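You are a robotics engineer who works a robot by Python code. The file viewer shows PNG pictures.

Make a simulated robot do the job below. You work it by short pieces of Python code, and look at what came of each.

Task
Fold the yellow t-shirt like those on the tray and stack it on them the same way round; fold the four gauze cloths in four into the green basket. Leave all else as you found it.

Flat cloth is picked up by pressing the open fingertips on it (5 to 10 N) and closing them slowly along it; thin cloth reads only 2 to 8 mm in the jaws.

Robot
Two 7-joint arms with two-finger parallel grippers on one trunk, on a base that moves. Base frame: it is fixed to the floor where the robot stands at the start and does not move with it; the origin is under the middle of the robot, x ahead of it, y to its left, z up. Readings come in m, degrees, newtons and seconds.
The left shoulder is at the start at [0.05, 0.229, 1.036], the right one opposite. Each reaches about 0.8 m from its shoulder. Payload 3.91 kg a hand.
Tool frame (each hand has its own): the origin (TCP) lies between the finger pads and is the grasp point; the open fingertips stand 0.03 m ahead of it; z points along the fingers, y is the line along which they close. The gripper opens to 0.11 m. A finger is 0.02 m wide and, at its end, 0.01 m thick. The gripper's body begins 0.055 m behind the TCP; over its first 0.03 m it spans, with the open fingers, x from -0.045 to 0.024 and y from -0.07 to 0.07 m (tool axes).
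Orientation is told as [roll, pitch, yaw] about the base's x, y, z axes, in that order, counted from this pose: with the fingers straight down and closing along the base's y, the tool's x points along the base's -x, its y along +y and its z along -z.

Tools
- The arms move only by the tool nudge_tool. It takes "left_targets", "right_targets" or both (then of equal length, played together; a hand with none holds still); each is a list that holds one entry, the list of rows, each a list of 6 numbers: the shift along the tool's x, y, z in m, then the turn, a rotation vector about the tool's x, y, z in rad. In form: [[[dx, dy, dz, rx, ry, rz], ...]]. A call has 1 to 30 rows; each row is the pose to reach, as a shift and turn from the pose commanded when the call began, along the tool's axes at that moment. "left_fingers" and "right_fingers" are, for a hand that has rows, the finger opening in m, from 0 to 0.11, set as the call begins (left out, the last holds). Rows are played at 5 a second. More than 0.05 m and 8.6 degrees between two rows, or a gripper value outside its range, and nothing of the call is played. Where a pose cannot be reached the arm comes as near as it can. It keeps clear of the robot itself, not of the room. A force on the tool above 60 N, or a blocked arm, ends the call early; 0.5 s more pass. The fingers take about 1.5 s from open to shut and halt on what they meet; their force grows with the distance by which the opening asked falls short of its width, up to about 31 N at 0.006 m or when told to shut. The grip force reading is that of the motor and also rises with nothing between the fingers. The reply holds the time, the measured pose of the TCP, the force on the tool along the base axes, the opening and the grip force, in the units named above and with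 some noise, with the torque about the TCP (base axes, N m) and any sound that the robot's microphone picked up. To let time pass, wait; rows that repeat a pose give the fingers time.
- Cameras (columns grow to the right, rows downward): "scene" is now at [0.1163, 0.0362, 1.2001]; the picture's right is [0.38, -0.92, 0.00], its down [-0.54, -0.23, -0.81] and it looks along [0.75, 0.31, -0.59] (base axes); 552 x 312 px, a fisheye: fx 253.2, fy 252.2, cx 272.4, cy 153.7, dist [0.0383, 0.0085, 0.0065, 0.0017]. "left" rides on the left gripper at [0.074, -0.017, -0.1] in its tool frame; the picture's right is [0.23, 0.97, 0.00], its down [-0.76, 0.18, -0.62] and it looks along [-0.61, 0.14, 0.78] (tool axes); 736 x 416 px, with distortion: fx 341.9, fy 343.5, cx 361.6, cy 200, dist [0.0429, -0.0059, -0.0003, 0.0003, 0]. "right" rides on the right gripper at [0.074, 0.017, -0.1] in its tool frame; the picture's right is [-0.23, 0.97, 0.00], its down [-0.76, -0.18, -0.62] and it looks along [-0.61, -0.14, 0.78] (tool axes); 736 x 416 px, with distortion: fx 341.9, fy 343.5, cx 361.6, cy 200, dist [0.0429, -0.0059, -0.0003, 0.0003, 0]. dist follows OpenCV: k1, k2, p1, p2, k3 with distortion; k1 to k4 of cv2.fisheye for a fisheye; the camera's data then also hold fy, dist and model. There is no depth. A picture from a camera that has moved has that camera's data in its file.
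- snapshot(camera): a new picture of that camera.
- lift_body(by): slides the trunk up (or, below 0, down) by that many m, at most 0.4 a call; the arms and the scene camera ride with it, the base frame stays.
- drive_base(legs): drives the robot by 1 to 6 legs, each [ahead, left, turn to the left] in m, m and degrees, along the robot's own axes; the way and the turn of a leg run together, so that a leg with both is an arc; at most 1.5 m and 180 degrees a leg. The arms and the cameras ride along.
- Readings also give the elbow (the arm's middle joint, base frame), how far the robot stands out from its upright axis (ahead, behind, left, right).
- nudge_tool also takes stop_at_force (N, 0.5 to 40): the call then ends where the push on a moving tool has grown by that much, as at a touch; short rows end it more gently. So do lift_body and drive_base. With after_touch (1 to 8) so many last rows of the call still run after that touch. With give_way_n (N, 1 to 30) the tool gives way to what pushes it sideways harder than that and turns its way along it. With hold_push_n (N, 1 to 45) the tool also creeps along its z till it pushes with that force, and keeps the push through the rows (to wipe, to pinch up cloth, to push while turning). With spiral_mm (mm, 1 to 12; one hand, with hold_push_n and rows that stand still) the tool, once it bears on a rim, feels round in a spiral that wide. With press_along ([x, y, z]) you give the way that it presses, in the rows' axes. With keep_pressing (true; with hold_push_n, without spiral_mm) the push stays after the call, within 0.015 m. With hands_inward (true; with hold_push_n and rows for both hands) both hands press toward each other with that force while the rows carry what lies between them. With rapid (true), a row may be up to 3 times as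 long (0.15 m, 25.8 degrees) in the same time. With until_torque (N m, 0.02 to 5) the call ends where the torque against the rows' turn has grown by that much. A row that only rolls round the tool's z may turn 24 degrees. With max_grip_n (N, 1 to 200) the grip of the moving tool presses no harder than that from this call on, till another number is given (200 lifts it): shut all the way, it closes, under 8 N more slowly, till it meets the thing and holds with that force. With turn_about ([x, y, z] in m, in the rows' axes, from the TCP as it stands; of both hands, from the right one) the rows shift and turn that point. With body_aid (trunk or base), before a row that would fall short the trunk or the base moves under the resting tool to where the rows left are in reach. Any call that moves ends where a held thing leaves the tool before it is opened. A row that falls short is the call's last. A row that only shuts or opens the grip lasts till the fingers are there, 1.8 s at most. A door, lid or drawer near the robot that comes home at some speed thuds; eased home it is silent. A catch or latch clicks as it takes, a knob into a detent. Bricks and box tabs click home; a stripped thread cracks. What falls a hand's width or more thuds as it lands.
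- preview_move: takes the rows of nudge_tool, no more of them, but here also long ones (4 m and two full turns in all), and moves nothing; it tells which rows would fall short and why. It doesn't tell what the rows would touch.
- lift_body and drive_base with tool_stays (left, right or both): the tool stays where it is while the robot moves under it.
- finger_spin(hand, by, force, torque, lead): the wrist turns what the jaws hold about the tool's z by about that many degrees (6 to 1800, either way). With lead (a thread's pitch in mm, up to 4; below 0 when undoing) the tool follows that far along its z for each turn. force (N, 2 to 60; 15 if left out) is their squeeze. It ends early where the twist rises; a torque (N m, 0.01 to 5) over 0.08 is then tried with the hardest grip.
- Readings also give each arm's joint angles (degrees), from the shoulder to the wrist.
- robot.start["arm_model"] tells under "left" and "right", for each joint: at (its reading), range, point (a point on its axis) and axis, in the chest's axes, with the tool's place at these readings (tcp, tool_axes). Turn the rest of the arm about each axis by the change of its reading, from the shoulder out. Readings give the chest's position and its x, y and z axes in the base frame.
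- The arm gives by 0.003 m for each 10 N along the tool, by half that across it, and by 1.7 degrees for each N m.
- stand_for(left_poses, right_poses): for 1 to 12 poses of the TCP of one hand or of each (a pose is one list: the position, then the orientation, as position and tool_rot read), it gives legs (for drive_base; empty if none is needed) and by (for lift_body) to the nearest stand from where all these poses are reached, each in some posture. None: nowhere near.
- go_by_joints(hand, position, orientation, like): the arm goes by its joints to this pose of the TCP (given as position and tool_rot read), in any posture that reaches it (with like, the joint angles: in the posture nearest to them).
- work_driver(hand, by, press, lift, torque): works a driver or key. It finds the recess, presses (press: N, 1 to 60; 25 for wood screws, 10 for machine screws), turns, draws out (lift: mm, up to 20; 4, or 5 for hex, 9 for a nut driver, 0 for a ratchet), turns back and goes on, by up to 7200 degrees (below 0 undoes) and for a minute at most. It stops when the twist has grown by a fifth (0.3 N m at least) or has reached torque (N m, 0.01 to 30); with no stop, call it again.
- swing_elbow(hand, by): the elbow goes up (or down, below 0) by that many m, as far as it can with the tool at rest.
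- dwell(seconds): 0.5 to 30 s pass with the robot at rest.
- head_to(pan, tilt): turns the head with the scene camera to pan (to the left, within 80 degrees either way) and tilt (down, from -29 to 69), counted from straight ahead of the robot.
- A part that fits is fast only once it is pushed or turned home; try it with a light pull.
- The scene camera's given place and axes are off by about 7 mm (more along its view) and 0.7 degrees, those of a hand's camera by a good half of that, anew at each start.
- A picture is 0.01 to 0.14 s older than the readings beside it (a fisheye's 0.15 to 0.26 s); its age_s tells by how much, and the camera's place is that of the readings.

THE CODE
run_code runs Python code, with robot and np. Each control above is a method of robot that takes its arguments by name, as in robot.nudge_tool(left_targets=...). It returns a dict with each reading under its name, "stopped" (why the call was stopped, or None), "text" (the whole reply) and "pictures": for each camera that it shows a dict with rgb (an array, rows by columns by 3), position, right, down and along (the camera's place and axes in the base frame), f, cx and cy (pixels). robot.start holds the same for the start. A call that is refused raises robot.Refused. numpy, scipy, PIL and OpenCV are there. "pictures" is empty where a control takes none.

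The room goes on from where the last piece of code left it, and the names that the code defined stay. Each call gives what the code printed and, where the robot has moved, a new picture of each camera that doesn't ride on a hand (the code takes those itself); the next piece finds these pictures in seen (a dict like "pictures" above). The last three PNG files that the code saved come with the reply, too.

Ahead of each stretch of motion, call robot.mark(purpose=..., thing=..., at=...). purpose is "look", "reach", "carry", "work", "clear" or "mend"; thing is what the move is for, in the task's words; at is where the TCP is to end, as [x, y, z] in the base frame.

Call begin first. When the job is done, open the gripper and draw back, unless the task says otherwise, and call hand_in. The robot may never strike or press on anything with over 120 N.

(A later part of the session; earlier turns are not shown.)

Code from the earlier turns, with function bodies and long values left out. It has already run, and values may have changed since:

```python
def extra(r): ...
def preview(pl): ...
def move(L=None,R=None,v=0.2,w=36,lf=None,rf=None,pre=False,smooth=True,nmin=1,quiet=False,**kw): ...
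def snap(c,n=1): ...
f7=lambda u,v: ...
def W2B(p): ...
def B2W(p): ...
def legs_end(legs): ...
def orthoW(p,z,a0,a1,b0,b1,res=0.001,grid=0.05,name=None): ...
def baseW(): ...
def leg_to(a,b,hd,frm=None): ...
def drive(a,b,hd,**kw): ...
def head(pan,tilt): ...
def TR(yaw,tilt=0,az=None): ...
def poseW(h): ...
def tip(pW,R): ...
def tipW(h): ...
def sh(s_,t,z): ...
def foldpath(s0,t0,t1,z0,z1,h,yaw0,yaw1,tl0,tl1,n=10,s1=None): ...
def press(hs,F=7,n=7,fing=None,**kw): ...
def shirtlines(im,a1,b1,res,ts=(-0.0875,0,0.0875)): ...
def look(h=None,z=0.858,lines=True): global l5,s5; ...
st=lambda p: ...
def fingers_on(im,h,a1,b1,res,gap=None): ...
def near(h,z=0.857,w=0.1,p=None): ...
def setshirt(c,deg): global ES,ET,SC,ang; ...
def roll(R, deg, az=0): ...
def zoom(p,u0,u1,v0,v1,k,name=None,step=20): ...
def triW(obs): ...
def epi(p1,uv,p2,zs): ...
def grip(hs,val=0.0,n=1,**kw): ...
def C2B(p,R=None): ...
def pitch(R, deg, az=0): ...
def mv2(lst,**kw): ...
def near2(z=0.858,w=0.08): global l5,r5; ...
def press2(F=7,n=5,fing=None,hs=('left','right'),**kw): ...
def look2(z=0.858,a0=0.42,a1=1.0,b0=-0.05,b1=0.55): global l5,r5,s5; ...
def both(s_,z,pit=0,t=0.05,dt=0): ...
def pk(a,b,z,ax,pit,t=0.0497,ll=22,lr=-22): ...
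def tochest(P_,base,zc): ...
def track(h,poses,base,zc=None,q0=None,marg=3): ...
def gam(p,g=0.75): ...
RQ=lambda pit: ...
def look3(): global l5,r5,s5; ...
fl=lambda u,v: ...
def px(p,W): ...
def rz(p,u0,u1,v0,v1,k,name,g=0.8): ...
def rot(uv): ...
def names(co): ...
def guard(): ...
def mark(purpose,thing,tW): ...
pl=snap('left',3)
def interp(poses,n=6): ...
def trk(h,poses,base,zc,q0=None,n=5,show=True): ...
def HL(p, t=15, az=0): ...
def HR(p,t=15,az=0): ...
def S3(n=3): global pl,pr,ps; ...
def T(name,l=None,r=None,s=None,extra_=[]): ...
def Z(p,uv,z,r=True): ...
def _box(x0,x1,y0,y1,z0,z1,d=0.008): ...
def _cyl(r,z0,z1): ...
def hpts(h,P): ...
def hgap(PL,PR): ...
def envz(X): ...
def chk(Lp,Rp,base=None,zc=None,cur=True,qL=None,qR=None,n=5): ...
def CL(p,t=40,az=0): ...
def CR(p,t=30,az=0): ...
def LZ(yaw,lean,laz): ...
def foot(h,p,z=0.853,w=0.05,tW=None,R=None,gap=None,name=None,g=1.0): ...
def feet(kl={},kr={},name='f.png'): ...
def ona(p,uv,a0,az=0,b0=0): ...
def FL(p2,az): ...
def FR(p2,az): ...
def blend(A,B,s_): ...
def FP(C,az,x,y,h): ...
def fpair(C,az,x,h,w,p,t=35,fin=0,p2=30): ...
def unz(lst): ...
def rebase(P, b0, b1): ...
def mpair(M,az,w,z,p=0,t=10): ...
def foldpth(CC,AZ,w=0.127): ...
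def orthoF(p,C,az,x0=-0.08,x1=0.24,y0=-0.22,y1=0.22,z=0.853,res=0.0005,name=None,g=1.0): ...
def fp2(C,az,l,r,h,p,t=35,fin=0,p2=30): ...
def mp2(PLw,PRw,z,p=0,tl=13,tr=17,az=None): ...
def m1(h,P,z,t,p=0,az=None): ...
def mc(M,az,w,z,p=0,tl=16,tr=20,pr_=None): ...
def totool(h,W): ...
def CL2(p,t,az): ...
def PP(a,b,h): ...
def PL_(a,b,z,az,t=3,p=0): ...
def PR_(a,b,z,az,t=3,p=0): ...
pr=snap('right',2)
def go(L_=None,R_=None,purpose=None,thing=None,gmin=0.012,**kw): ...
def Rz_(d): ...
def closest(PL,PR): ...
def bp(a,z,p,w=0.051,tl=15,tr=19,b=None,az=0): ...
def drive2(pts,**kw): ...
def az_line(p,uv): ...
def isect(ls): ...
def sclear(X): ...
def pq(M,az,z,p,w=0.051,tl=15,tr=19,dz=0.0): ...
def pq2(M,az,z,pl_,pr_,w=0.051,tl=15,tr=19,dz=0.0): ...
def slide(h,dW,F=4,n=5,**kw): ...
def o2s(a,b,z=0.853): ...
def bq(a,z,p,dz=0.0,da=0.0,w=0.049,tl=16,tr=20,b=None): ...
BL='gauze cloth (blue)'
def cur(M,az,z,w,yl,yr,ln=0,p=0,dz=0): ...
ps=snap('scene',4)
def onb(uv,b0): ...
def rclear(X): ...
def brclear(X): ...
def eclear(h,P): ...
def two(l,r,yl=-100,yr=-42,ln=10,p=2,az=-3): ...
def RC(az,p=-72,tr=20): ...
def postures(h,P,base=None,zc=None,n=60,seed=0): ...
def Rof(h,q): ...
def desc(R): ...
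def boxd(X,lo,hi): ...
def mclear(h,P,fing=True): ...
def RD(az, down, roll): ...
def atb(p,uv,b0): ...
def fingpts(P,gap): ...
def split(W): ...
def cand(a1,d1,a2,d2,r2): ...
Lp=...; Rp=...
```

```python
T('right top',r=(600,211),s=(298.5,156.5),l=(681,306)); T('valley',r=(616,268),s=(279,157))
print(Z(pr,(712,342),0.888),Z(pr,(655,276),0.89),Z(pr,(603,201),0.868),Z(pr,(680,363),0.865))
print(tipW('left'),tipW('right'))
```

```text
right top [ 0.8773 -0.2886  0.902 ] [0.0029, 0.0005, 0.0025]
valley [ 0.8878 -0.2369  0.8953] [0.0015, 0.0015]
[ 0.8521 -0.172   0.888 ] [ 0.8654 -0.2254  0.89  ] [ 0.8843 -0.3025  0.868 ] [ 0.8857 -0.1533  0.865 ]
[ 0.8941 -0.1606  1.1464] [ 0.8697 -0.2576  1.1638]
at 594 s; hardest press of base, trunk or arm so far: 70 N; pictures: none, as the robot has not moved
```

```python
bM=-0.207
Lp,Rp=split([bq(0.883,1.132,61,dz=0.013,da=-0.024,w=0.0485),bq(0.894,1.110,59,dz=0.010,da=-0.022,w=0.0485),bq(0.931,1.076,59,dz=0.012,da=-0.014,w=0.049,b=-0.209),bq(0.972,1.033,63,dz=0.014,da=-0.006,w=0.049,b=-0.211),bq(0.993,0.992,66,dz=0.015,da=-0.002,w=0.049,b=-0.212)]); chk(Lp,Rp)
ok=go(Lp,Rp,'work',BL,v=0.06)
S3(3); rz(pr,250,736,100,416,3,'r.png',g=1.0); rz(pl,250,736,100,416,3,'l.png',g=1.0); zoom(ps,220,330,80,185,7,'s.png',step=10)
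```

```text
0 L 0.000 [105, 24, -96, 77, 57, -45, -29] R 0.000 [118, 24, -112, 82, -113, 35, -22] elbR b -0.55 z 1.28 elbL z 1.22 gap 0.040 env 0.046 0.041
1 L 0.000 [103, 25, -96, 77, 56, -44, -28] R 0.000 [115, 24, -112, 82, -116, 34, -19] elbR b -0.55 z 1.27 elbL z 1.21 gap 0.040 env 0.049 0.046
2 L 0.000 [101, 23, -97, 73, 59, -43, -31] R 0.000 [113, 23, -113, 79, -114, 32, -22] elbR b -0.55 z 1.26 elbL z 1.21 gap 0.040 env 0.063 0.064
3 L 0.000 [97, 18, -98, 62, 60, -37, -36] R 0.000 [107, 18, -114, 66, -108, 27, -31] elbR b -0.54 z 1.23 elbL z 1.18 gap 0.040 env 0.072 0.074
4 L 0.000 [91, 12, -99, 49, 56, -27, -37] R 0.000 [99, 12, -115, 50, -108, 18, -36] elbR b -0.52 z 1.19 elbL z 1.15 gap 0.040 env 0.087 0.090
5 L 0.000 [85, 7, -99, 37, 53, -18, -37] R 0.000 [91, 6, -116, 38, -105, 10, -43] elbR b -0.48 z 1.15 elbL z 1.12 gap 0.039 env 0.040 0.051
min gap 0.039 env 0.040 elbR b -0.55
preview 19 rows: every row is in reach
  > left joints allow a turn about the tool's z of: [190.0, -290.0]
  > right joints allow a turn about the tool's z of: [270.0, -210.0]
  > hardest press of base, trunk or arm so far: 70 N
  > stops so far: 2
  left [0.975, 0.0971, 0.996] [66.7, -6.7, -90.1] F [-0.7, 0.5, 0.4] gap 0.002 12.5 q [84.9, 7.0, -98.7, 37.4, 53.5, -18.3, -38.1]
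  right [1.003, -0.0142, 1.0107] [67.4, 8.0, -56.7] F [1.1, 0.5, 0.3] gap 0.0023 13.5 q [91.0, 6.0, -114.7, 37.2, -104.0, 10.6, -44.7]
  t 597.8 base [0.2253, -0.1616, 14.7] chest [0.2253, -0.1613, 1.1501]
at 598 s; hardest press of base, trunk or arm so far: 70 N; pictures: scene, r.png, l.png, s.png
```

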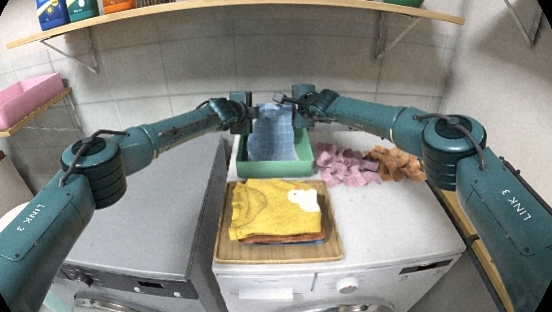

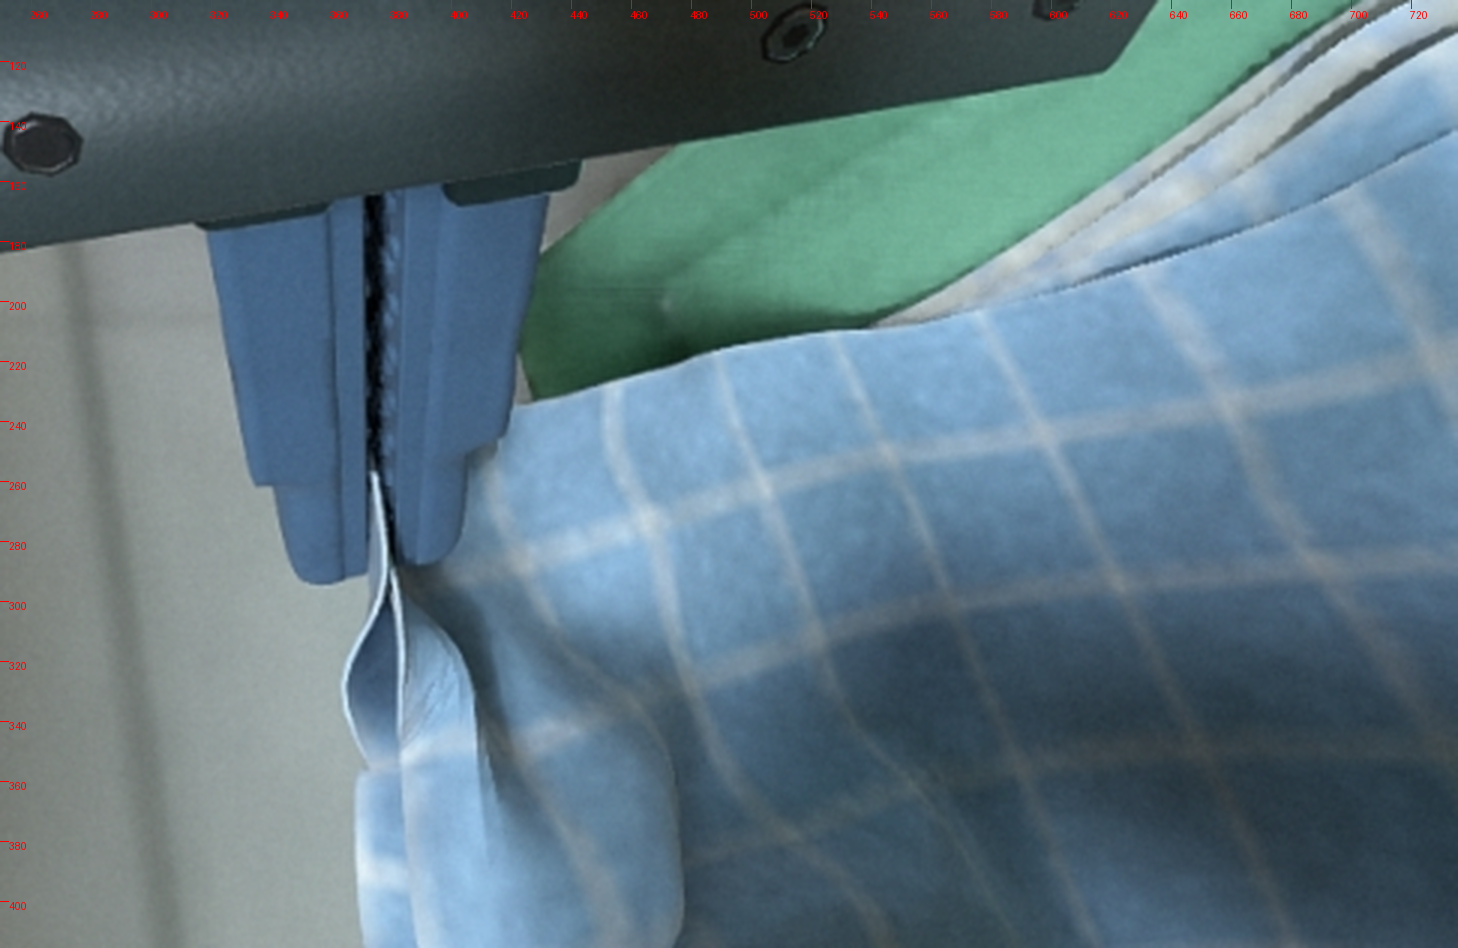

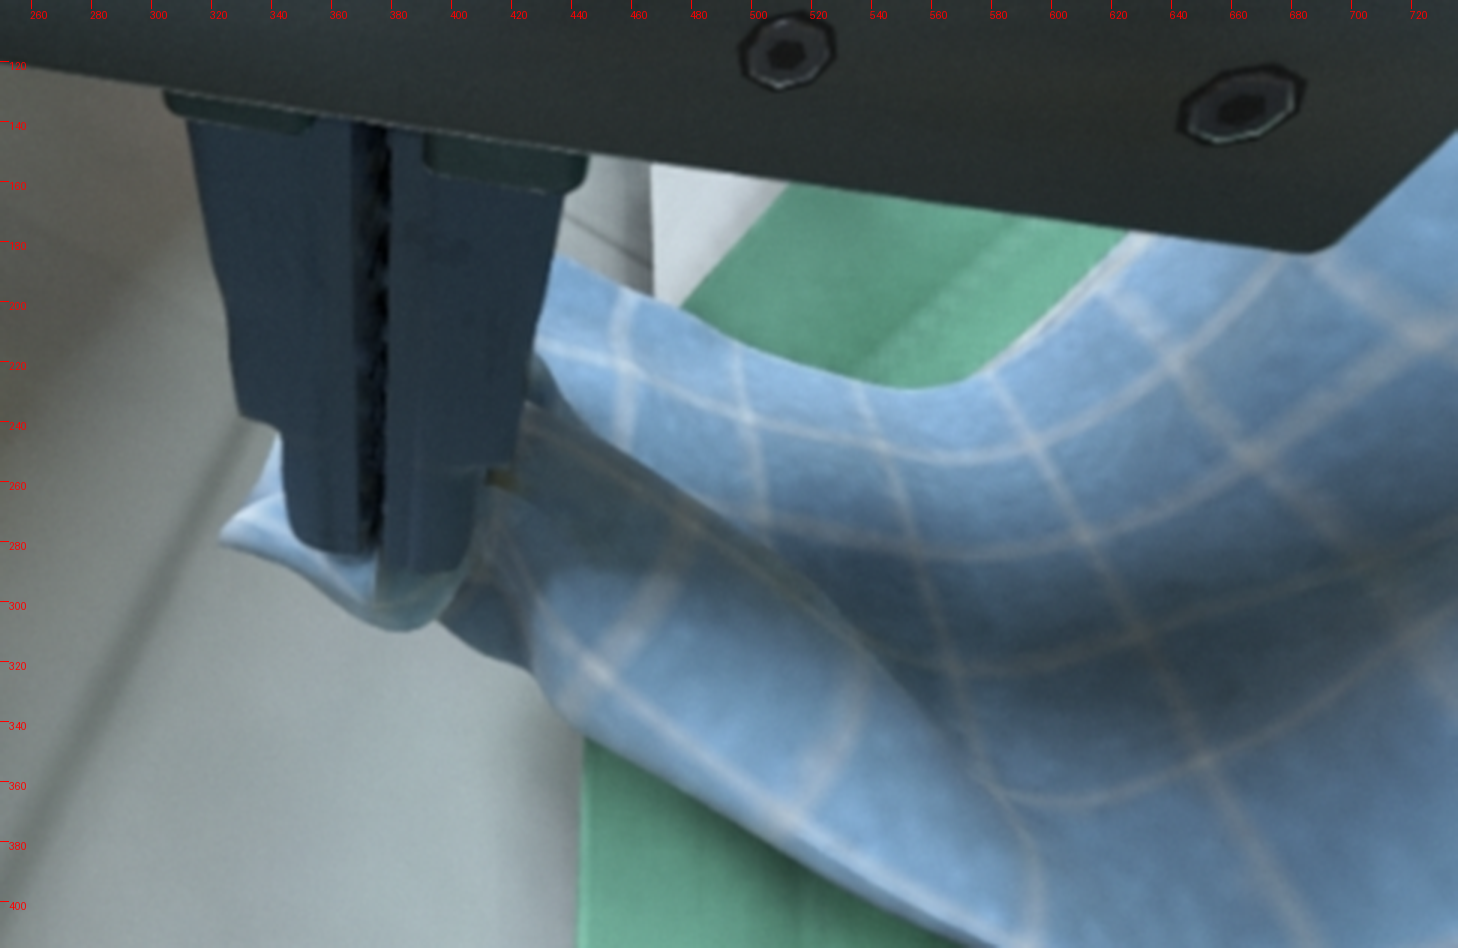

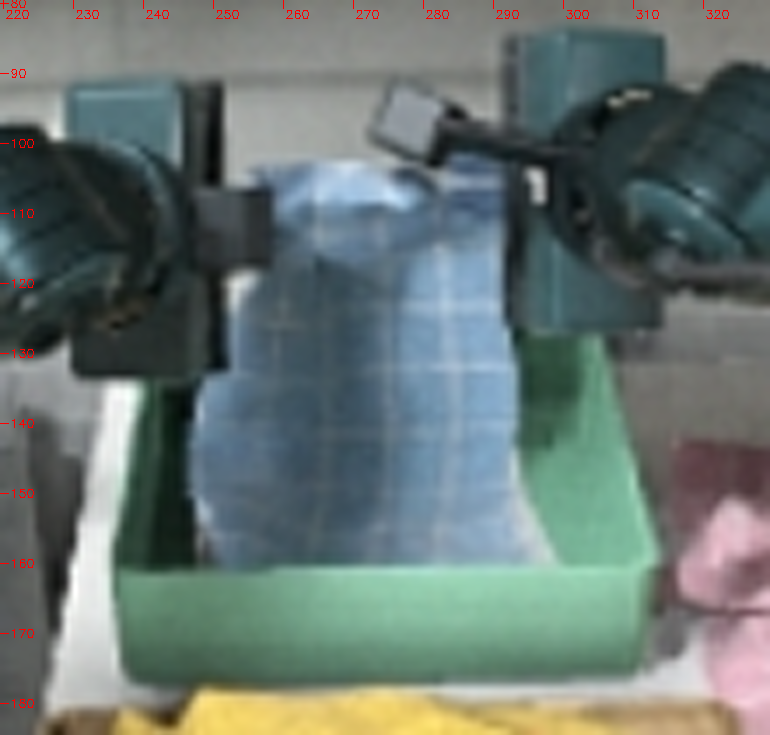

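```python
T('l4',r=(527,211),l=(536,226)); T('l5',r=(577,204),l=(578,223)); T('l6',r=(630,190),l=(617,196))
T('l6/1',r=(659,232),l=(641,221)); T('l7/1',r=(725,220),l=(682,178)); T('l6/2',r=(685,288),l=(667,253)); T('l6/3',r=(722,347),l=(700,293))
print(Z(pr,(698,163),0.875)); print(Z(ps,(249,160),0.873,r=False),Z(ps,(294,160),0.873,r=False))
print(tipW('left'),tipW('right'))
```

```text
l4 [ 0.9933 -0.2842  0.8761] [0.0018, 0.0018]
l5 [ 0.9727 -0.2796  0.8591] [0.001, 0.001]
l6 [ 0.9438 -0.2756  0.8598] [0.0015, 0.0015]
l6/1 [ 0.9426 -0.251   0.8545] [0.0014, 0.0014]
l7/1 [ 0.9144 -0.2476  0.8645] [0.0024, 0.0024]
l6/2 [ 0.9426 -0.222   0.8543] [0.0024, 0.0024]
l6/3 [ 0.9412 -0.1943  0.8535] [0.0018, 0.0018]
[ 0.9126 -0.2731  0.875 ]
[ 0.9026 -0.1474  0.873 ] [ 0.902  -0.2804  0.873 ]
[ 0.9937 -0.1636  0.9842] [ 0.9919 -0.2596  0.9993]
at 598 s; hardest press of base, trunk or arm so far: 70 N; pictures: none, as the robot has not moved
```

```python
Lp,Rp=split([bq(0.985,1.05,66,dz=0.014,da=-0.004,w=0.049,b=-0.213),bq(0.955,1.105,63,dz=0.014,da=-0.008,w=0.049,b=-0.214)]); chk(Lp,Rp)
ok=go(Lp,Rp,'mend',BL,v=0.07)
S3(3); rz(pr,330,736,130,416,3,'r.png',g=1.0); rz(pl,330,736,130,416,3,'l.png',g=1.0); zoom(ps,220,330,70,185,7,'s.png',step=10)
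```

```text
0 L 0.000 [85, 7, -99, 37, 54, -18, -38] R 0.000 [91, 6, -115, 37, -104, 11, -44] elbR b -0.46 z 1.15 elbL z 1.12 gap 0.038 env 0.040 0.050
1 L 0.000 [91, 10, -98, 45, 56, -24, -38] R 0.000 [98, 10, -114, 46, -105, 16, -41] elbR b -0.48 z 1.16 elbL z 1.13 gap 0.039 env 0.052 0.062
2 L 0.000 [98, 15, -97, 56, 61, -34, -39] R 0.000 [107, 15, -113, 58, -103, 24, -39] elbR b -0.51 z 1.20 elbL z 1.16 gap 0.040 env 0.067 0.055
min gap 0.039 env 0.040 elbR b -0.51
preview 10 rows: every row is in reach
  > left joints allow a turn about the tool's z of: [150.0, -270.0]
  > right joints allow a turn about the tool's z of: [260.0, -130.0]
  > hardest press of base, trunk or arm so far: 70 N
  > stops so far: 2
  left [0.942, 0.0869, 1.1114] [63.9, -7.1, -89.3] F [-0.8, 0.5, 0.3] gap 0.002 12.9 q [97.4, 15.1, -96.3, 56.1, 59.6, -34.5, -38.0]
  right [0.9657, -0.0288, 1.1257] [64.2, 9.0, -57.4] F [0.8, 0.4, 0.5] gap 0.0023 12.5 q [106.2, 15.3, -112.1, 57.5, -103.0, 24.6, -39.9]
  t 600.4 base [0.2253, -0.1616, 14.7] chest [0.2254, -0.1614, 1.1523]
at 600 s; hardest press of base, trunk or arm so far: 70 N; pictures: scene, r.png, l.png, s.png
```

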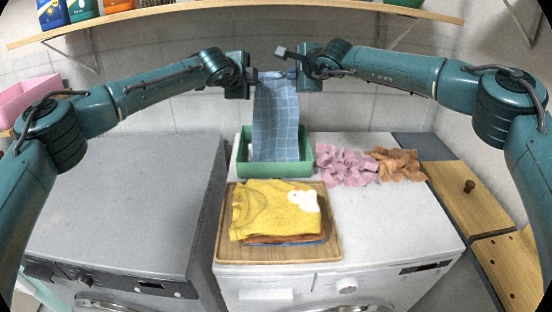

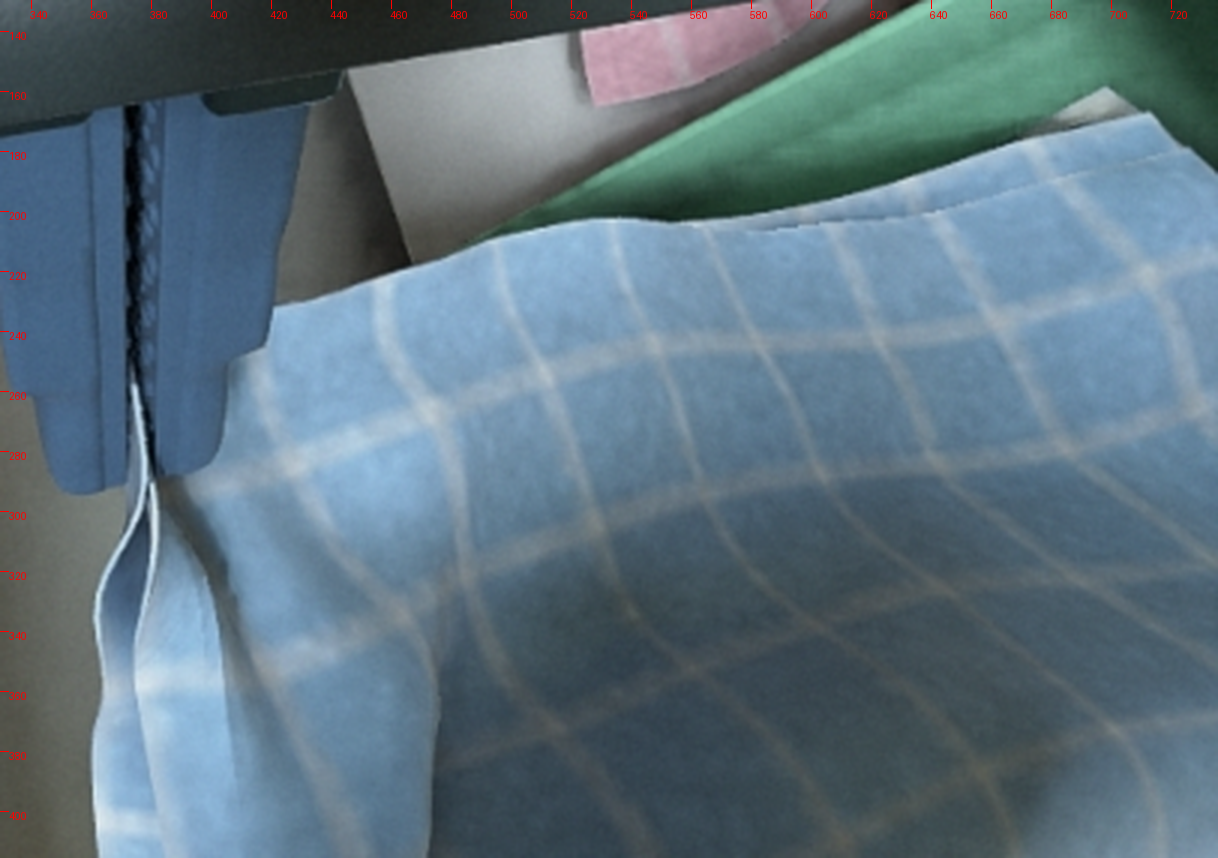

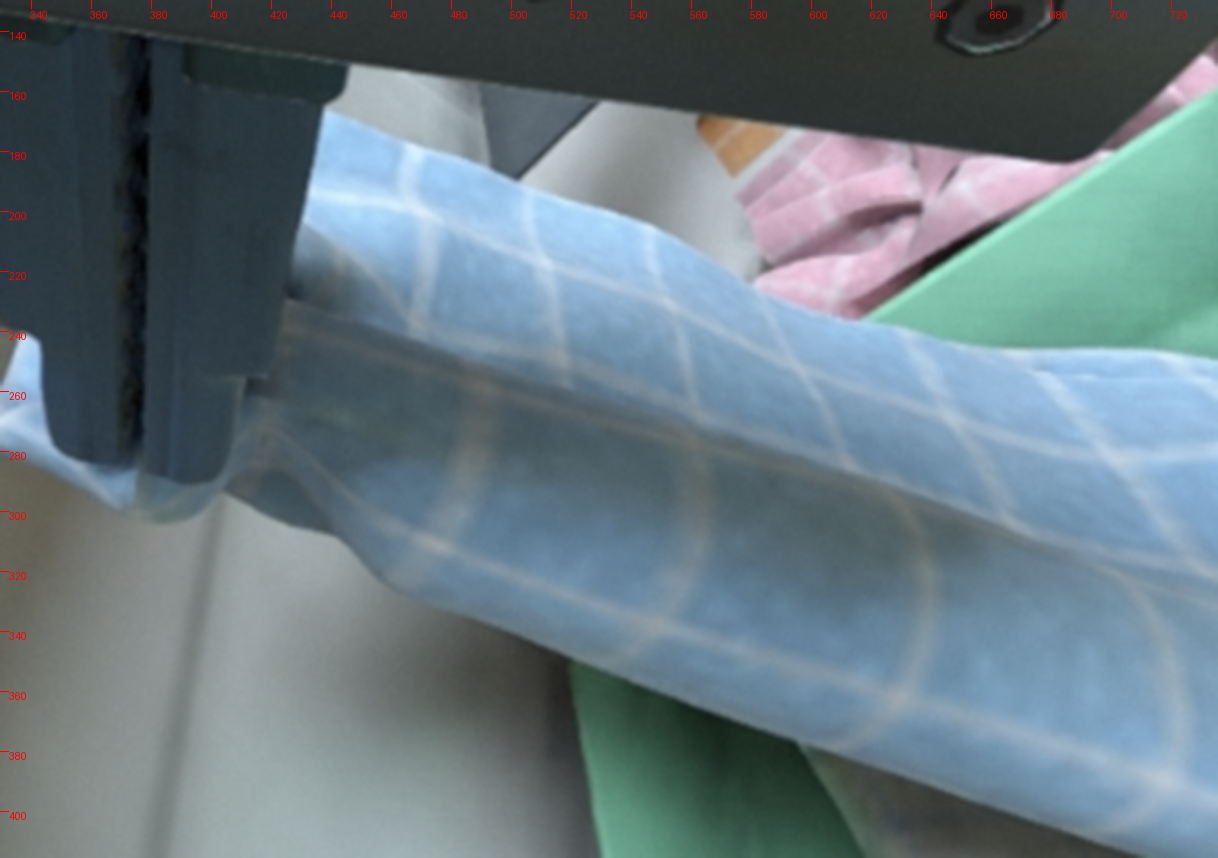

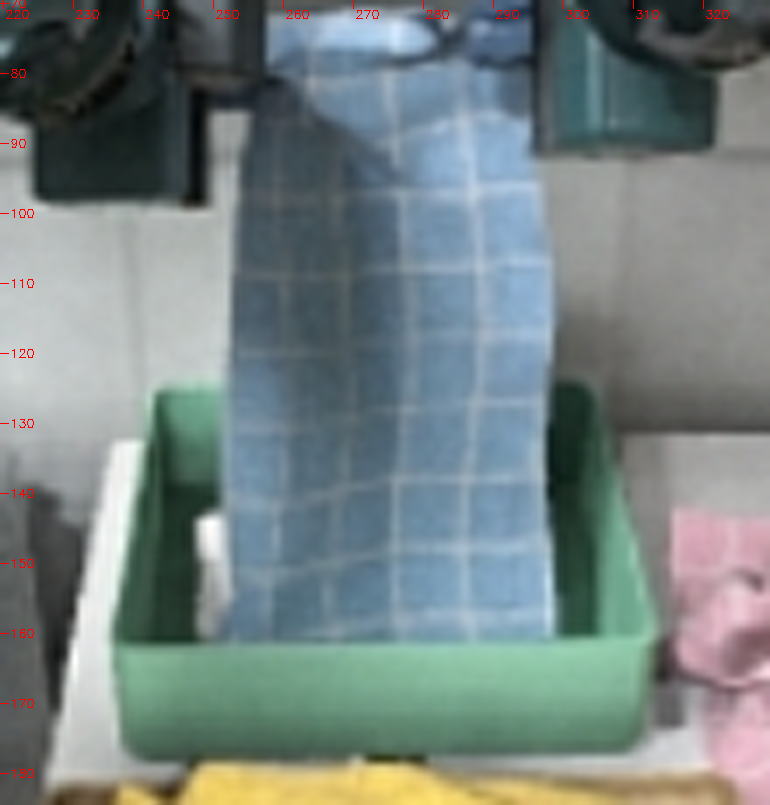

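```python
print(Z(pr,(725,179),0.875),Z(pr,(712,167),0.872),Z(pr,(698,159),0.868),Z(pr,(680,189),0.878))
T('l8',r=(641,201),l=(677,255)); T('l8/1',r=(661,237),l=(702,282),s=(286.5,158));T('l7/1',r=(621,240),l=(645,269),s=(286,147.5))
print(Z(ps,(251,160),0.885,r=False),Z(ps,(298.5,160),0.885,r=False))
```

```text
[ 0.8796 -0.2833  0.875 ] [ 0.8824 -0.294   0.872 ] [ 0.8872 -0.3032  0.868 ] [ 0.9011 -0.2863  0.878 ]
l8 [ 0.9146 -0.2832  0.9056] [0.0015, 0.0015]
l8/1 [ 0.9154 -0.2618  0.8844] [0.0093, 0.0072, 0.0098]
l7/1 [ 0.9284 -0.2624  0.9147] [0.0097, 0.0055, 0.0117]
[ 0.8892 -0.1548  0.885 ] [ 0.8886 -0.2921  0.885 ]
at 600 s; hardest press of base, trunk or arm so far: 70 N; pictures: none, as the robot has not moved
```

```python
bM=-0.216
W_=[bq(0.987,1.052,66,dz=0.012,da=-0.004),bq(1.003,0.998,67,dz=0.012,da=-0.002),bq(0.990,0.972,62,dz=0.010,da=-0.004),bq(0.955,0.945,49,dz=0.006,da=-0.008),bq(0.925,0.915,38,dz=0.003,da=-0.012)]
Lp,Rp=split(W_); chk(Lp,Rp)
ok=go(Lp,Rp,'work',BL,v=0.07)
S3(3); rz(pr,250,736,100,416,3,'r.png',g=1.0); rz(pl,150,736,100,416,2,'l.png',g=1.0); zoom(ps,220,330,90,185,7,'s.png',step=10)
```

```text
0 L 0.000 [97, 15, -96, 56, 60, -34, -38] R 0.000 [106, 15, -112, 58, -103, 25, -40] elbR b -0.51 z 1.23 elbL z 1.19 gap 0.041 env 0.066 0.054
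1 L 0.000 [91, 9, -98, 43, 57, -24, -40] R 0.000 [98, 10, -113, 45, -104, 16, -44] elbR b -0.50 z 1.19 elbL z 1.15 gap 0.039 env 0.078 0.066
2 L 0.000 [85, 3, -98, 30, 60, -16, -46] R 0.000 [89, 5, -110, 31, -93, 11, -62] elbR b -0.47 z 1.14 elbL z 1.12 gap 0.039 env 0.046 0.055
3 L 0.000 [84, 4, -98, 32, 65, -20, -49] R 0.000 [88, 6, -110, 35, -93, 14, -59] elbR b -0.46 z 1.14 elbL z 1.12 gap 0.039 env 0.029 0.036
4 L 0.000 [85, 7, -96, 38, 76, -33, -56] R 0.000 [90, 10, -109, 43, -87, 26, -60] elbR b -0.48 z 1.14 elbL z 1.12 gap 0.040 env 0.027 0.028
5 L 0.000 [84, 6, -93, 37, 84, -42, -62] R 0.000 [89, 11, -107, 45, -81, 35, -63] elbR b -0.48 z 1.14 elbL z 1.12 gap 0.040 env 0.024 0.023
min gap 0.039 env 0.023 elbR b -0.51
preview 18 rows: every row is in reach
  > left joints allow a turn about the tool's z of: [110.0, -230.0]
  > right joints allow a turn about the tool's z of: [250.0, -110.0]
  > hardest press of base, trunk or arm so far: 70 N
  > stops so far: 2
  left [0.924, 0.0798, 0.936] [39.1, -12.5, -85.3] F [-0.5, 0.4, 0.3] gap 0.002 12.7 q [84.1, 6.7, -93.4, 37.3, 83.8, -42.4, -61.6]
  right [0.9415, -0.0351, 0.9378] [39.8, 15.8, -62.7] F [0.6, 0.2, 0.2] gap 0.0023 12.3 q [89.3, 10.5, -107.7, 44.7, -80.0, 34.8, -62.6]
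  t 604.6 base [0.2253, -0.1616, 14.7] chest [0.225, -0.1613, 1.1506]
at 605 s; hardest press of base, trunk or arm so far: 70 N; pictures: scene, r.png, l.png, s.png
```

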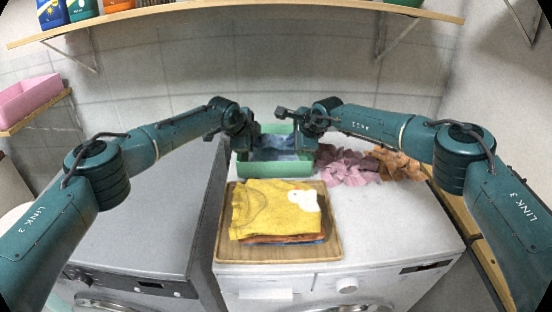

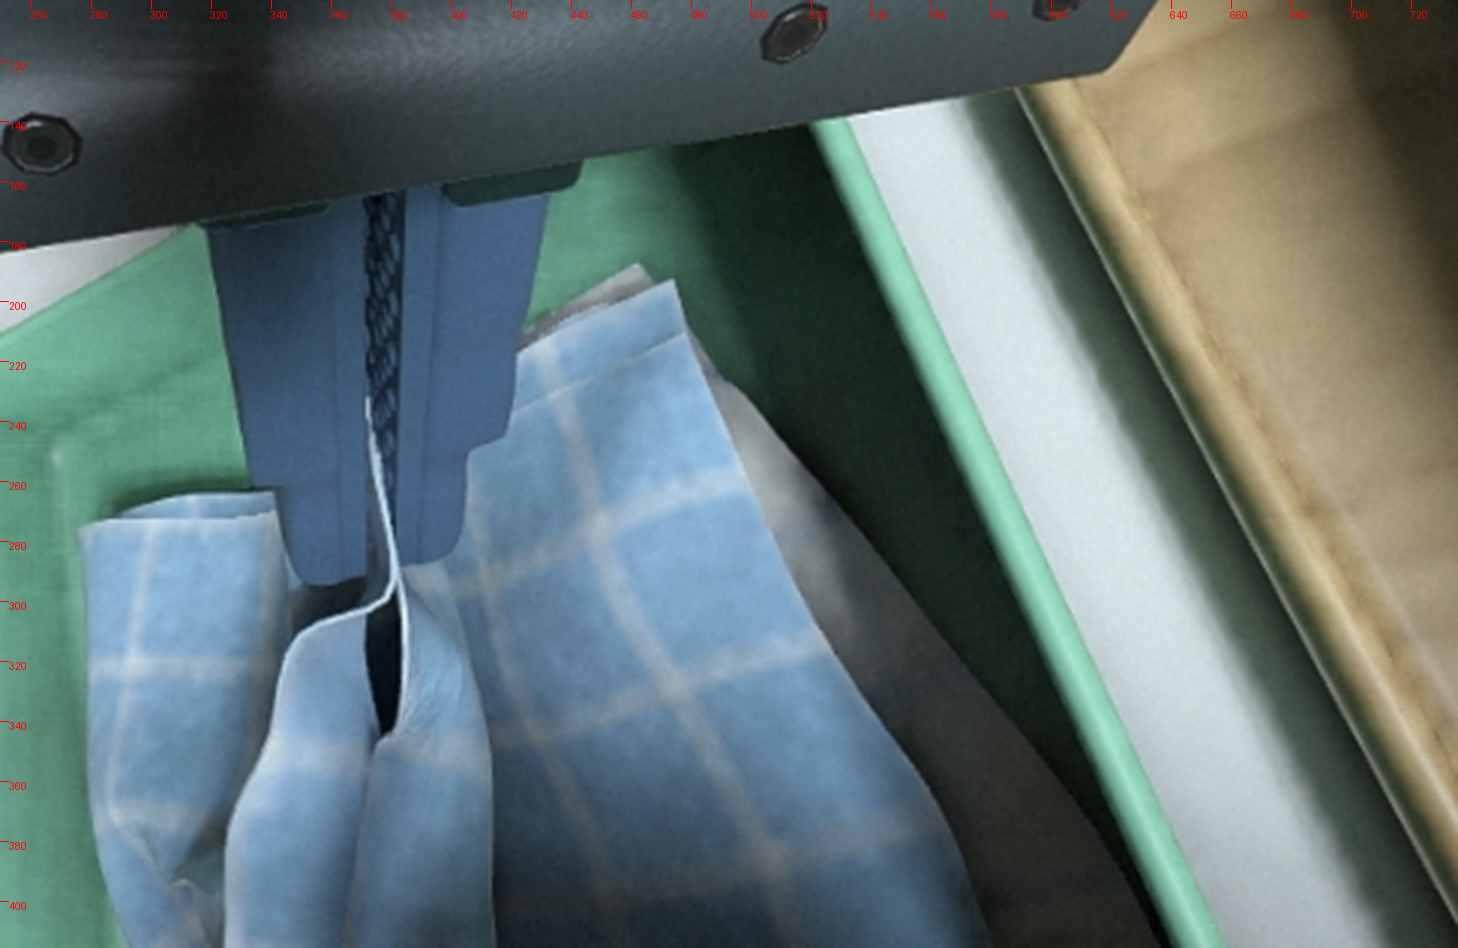

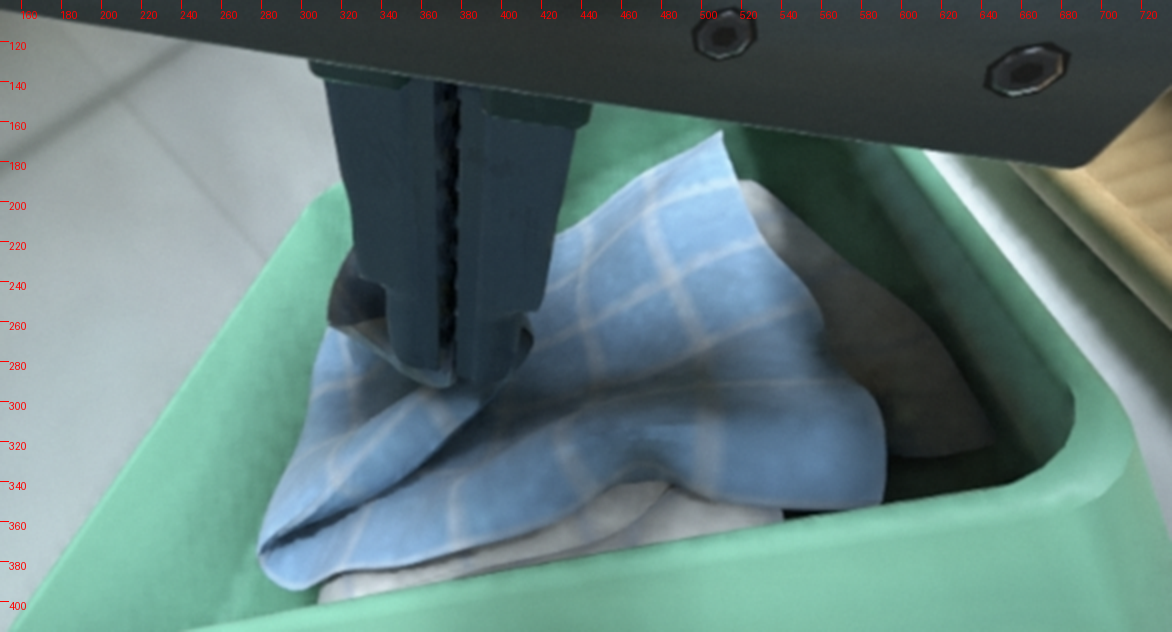

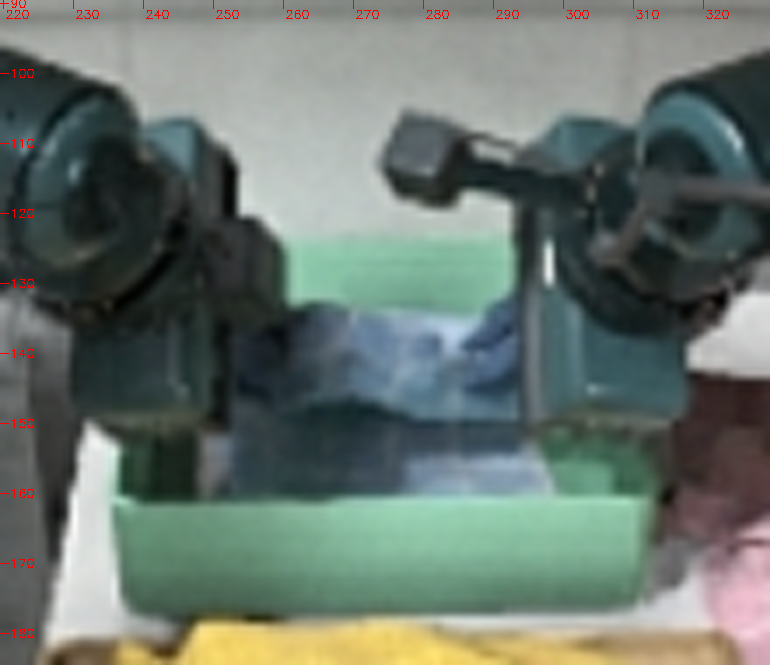

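```python
T('R top',r=(478,210),l=(510,164))
for nm,p_,uv,z in[('R top',pr,(478,210),0.876),('R bot',pr,(474,193),0.872),('hem mid',pr,(555,372),0.878),('hem mid2',pr,(523,312),0.876),('L corner',pl,(591,350),0.874),('L l9',pl,(503,350),0.876),('L fold',pl,(281,380),0.88),('R fold',pr,(277,276),0.885),('white near',pl,(645,321),0.86)]: print(nm,Z(p_,uv,z))
print(tipW('left'),tipW('right'))
```

```text
R top [ 0.8763 -0.2826  0.8747] [0.0009, 0.0009]
R top [ 0.877  -0.2823  0.876 ]
R bot [ 0.877  -0.2924  0.872 ]
hem mid [ 0.8684 -0.2081  0.878 ]
hem mid2 [ 0.8727 -0.2324  0.876 ]
L corner [ 0.8648 -0.14    0.874 ]
L l9 [ 0.8916 -0.1436  0.876 ]
L fold [ 1.0076 -0.1465  0.88  ]
R fold [ 1.0111 -0.285   0.885 ]
white near [ 0.8475 -0.158   0.86  ]
[ 0.9315 -0.1672  0.9133] [ 0.9187 -0.2642  0.9156]
at 605 s; hardest press of base, trunk or arm so far: 70 N; pictures: none, as the robot has not moved
```

```python
Lp,Rp=split([bq(0.907,0.899,33,da=-0.007,w=0.05),bq(0.901,0.888,31,da=-0.005,w=0.0505)])
ok=go(Lp,Rp,'work',BL,v=0.05)
mark('clear',BL,[0.865,-0.216,1.0])
grip(('left','right'),0.014,1)
S3(2); rz(pr,200,600,130,416,3,'r.png',g=1.0); rz(pl,150,700,100,416,2,'l.png',g=1.0)
```

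```text
min gap 0.039 env 0.022 elbR b -0.48
preview 5 rows: every row is in reach
  > left joints allow a turn about the tool's z of: [110.0, -230.0]
  > right joints allow a turn about the tool's z of: [250.0, -100.0]
  > hardest press of base, trunk or arm so far: 70 N
  > stops so far: 2
  left [0.899, 0.0753, 0.9128] [32.2, -13.6, -83.7] F [-0.5, 0.5, 0.2] gap 0.002 12.3 q [82.9, 8.8, -93.0, 41.6, 85.0, -47.5, -59.8]
  right [0.9255, -0.0416, 0.9122] [32.7, 16.9, -64.3] F [0.3, 0.4, 0.3] gap 0.0023 13.0 q [87.3, 10.2, -106.1, 43.2, -76.4, 40.5, -65.7]
  t 606.0 base [0.2253, -0.1616, 14.7] chest [0.225, -0.1612, 1.1507]
  left tip [ 0.9033 -0.1651  0.888 ] F [-0.6, 0.6, 0.4] gap 0.0139 0.1 t 606.5
  right tip [ 0.8987 -0.2664  0.888 ] F [0.3, 0.3, 0.1] gap 0.0145 0.1 t 606.5
at 607 s; hardest press of base, trunk or arm so far: 70 N; pictures: scene, r.png, l.png
```

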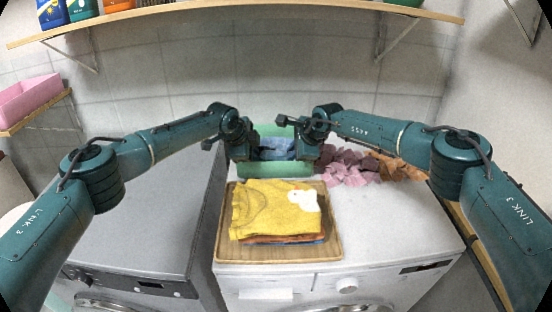

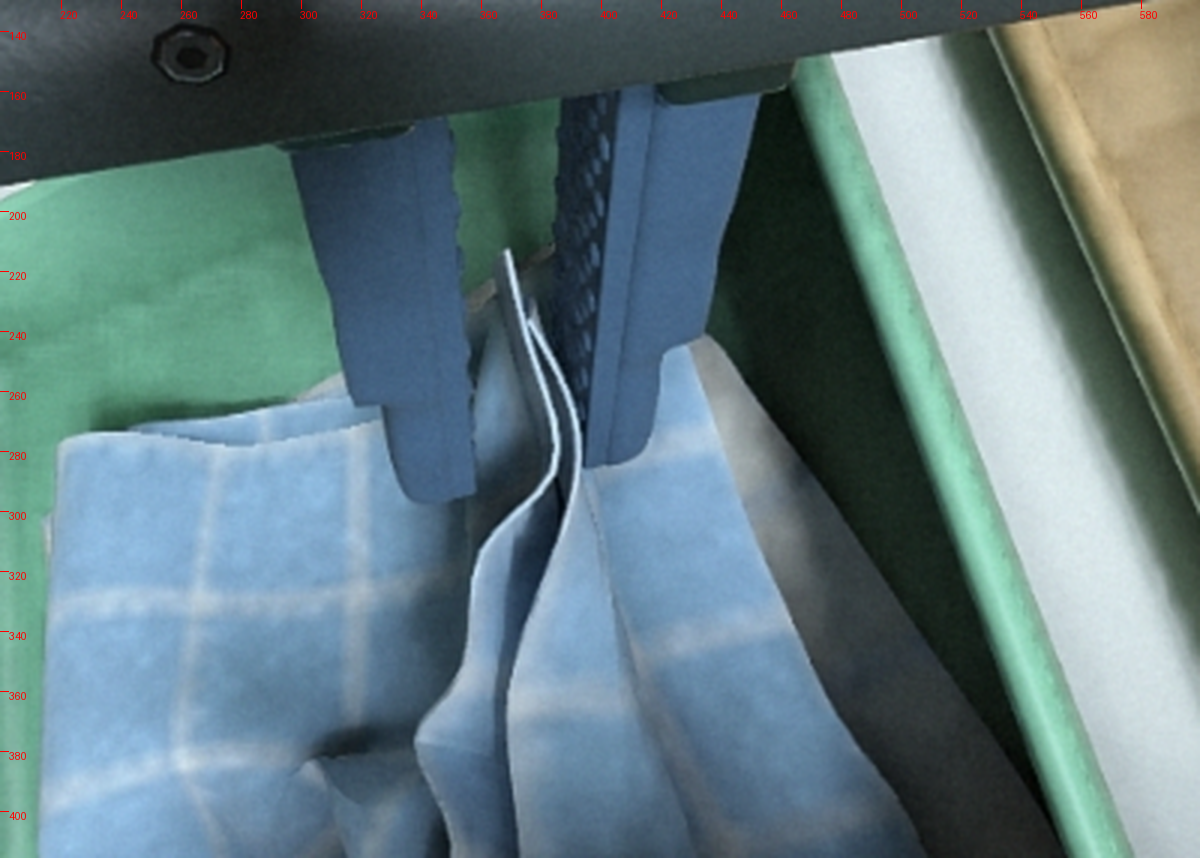

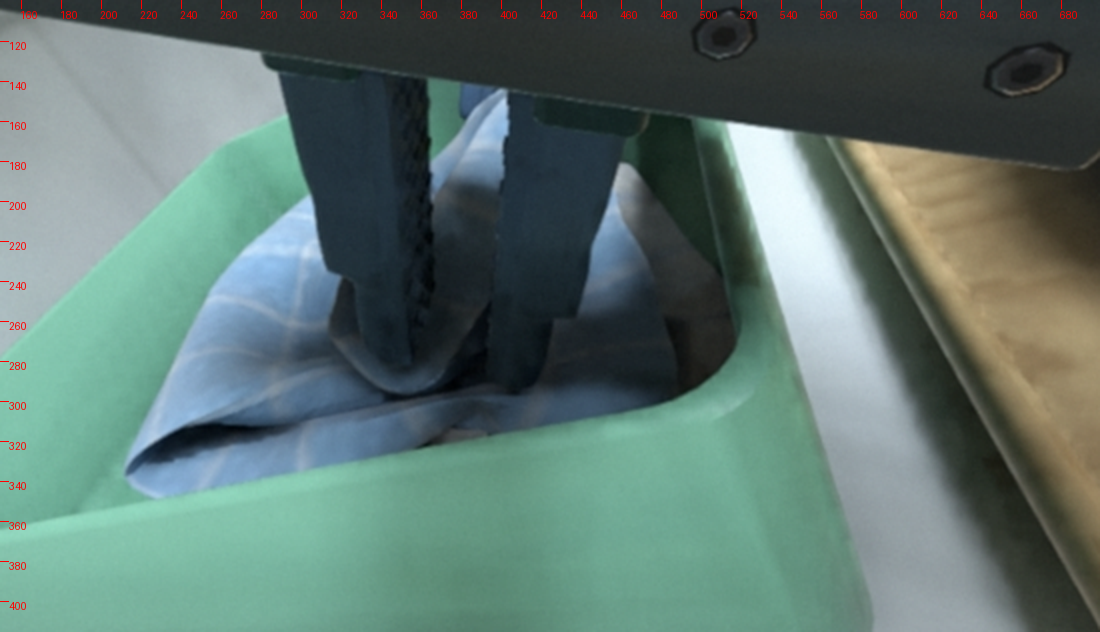

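```python
Lp,Rp=split([bq(0.889,0.892,24,da=0.0,w=0.052),bq(0.882,0.908,24,da=0.0,w=0.053),bq(0.872,0.935,26,w=0.054),bq(0.862,0.985,32,w=0.056)]); chk(Lp,Rp)
ok=go(Lp,Rp,'clear',BL,v=0.04)
S3(3); rz(pr,150,650,130,416,3,'r.png',g=1.0); rz(pl,150,650,130,416,3,'l.png',g=1.0); zoom(ps,220,330,90,185,7,'s.png',step=10)
```

```text
0 L 0.000 [83, 9, -93, 41, 85, -47, -60] R 0.000 [87, 10, -106, 44, -77, 40, -65] elbR b -0.48 z 1.13 elbL z 1.11 gap 0.041 env 0.030 0.022
1 L 0.000 [84, 7, -91, 37, 90, -56, -64] R 0.000 [87, 8, -103, 37, -71, 50, -70] elbR b -0.48 z 1.13 elbL z 1.11 gap 0.041 env 0.032 0.026
2 L 0.000 [85, 9, -91, 42, 90, -57, -61] R 0.000 [90, 10, -104, 43, -72, 50, -66] elbR b -0.48 z 1.13 elbL z 1.12 gap 0.043 env 0.043 0.037
3 L 0.000 [88, 14, -92, 52, 87, -57, -54] R 0.000 [94, 15, -106, 53, -75, 48, -60] elbR b -0.50 z 1.15 elbL z 1.13 gap 0.045 env 0.040 0.040
4 L 0.000 [93, 20, -93, 65, 82, -56, -45] R 0.000 [101, 20, -109, 65, -81, 44, -51] elbR b -0.53 z 1.17 elbL z 1.15 gap 0.047 env 0.043 0.044
min gap 0.041 env 0.022 elbR b -0.53
preview 15 rows: every row is in reach
  > left joints allow a turn about the tool's z of: [120.0, -220.0]
  > right joints allow a turn about the tool's z of: [240.0, -120.0]
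  > hardest press of base, trunk or arm so far: 70 N
  > stops so far: 2
  left [0.8571, 0.0696, 1.0096] [32.8, -13.5, -83.6] F [-0.6, 0.5, 0.1] gap 0.0139 0.0 q [94.6, 19.7, -95.6, 65.3, 83.6, -54.8, -44.9]
  right [0.8916, -0.0565, 1.0098] [33.6, 16.7, -64.4] F [0.6, 0.1, -0.3] gap 0.0145 0.1 q [100.7, 20.0, -107.8, 65.1, -81.6, 45.1, -50.3]
  t 609.9 base [0.2253, -0.1616, 14.7] chest [0.2249, -0.1612, 1.1503]
at 610 s; hardest press of base, trunk or arm so far: 70 N; pictures: scene, r.png, l.png, s.png
```

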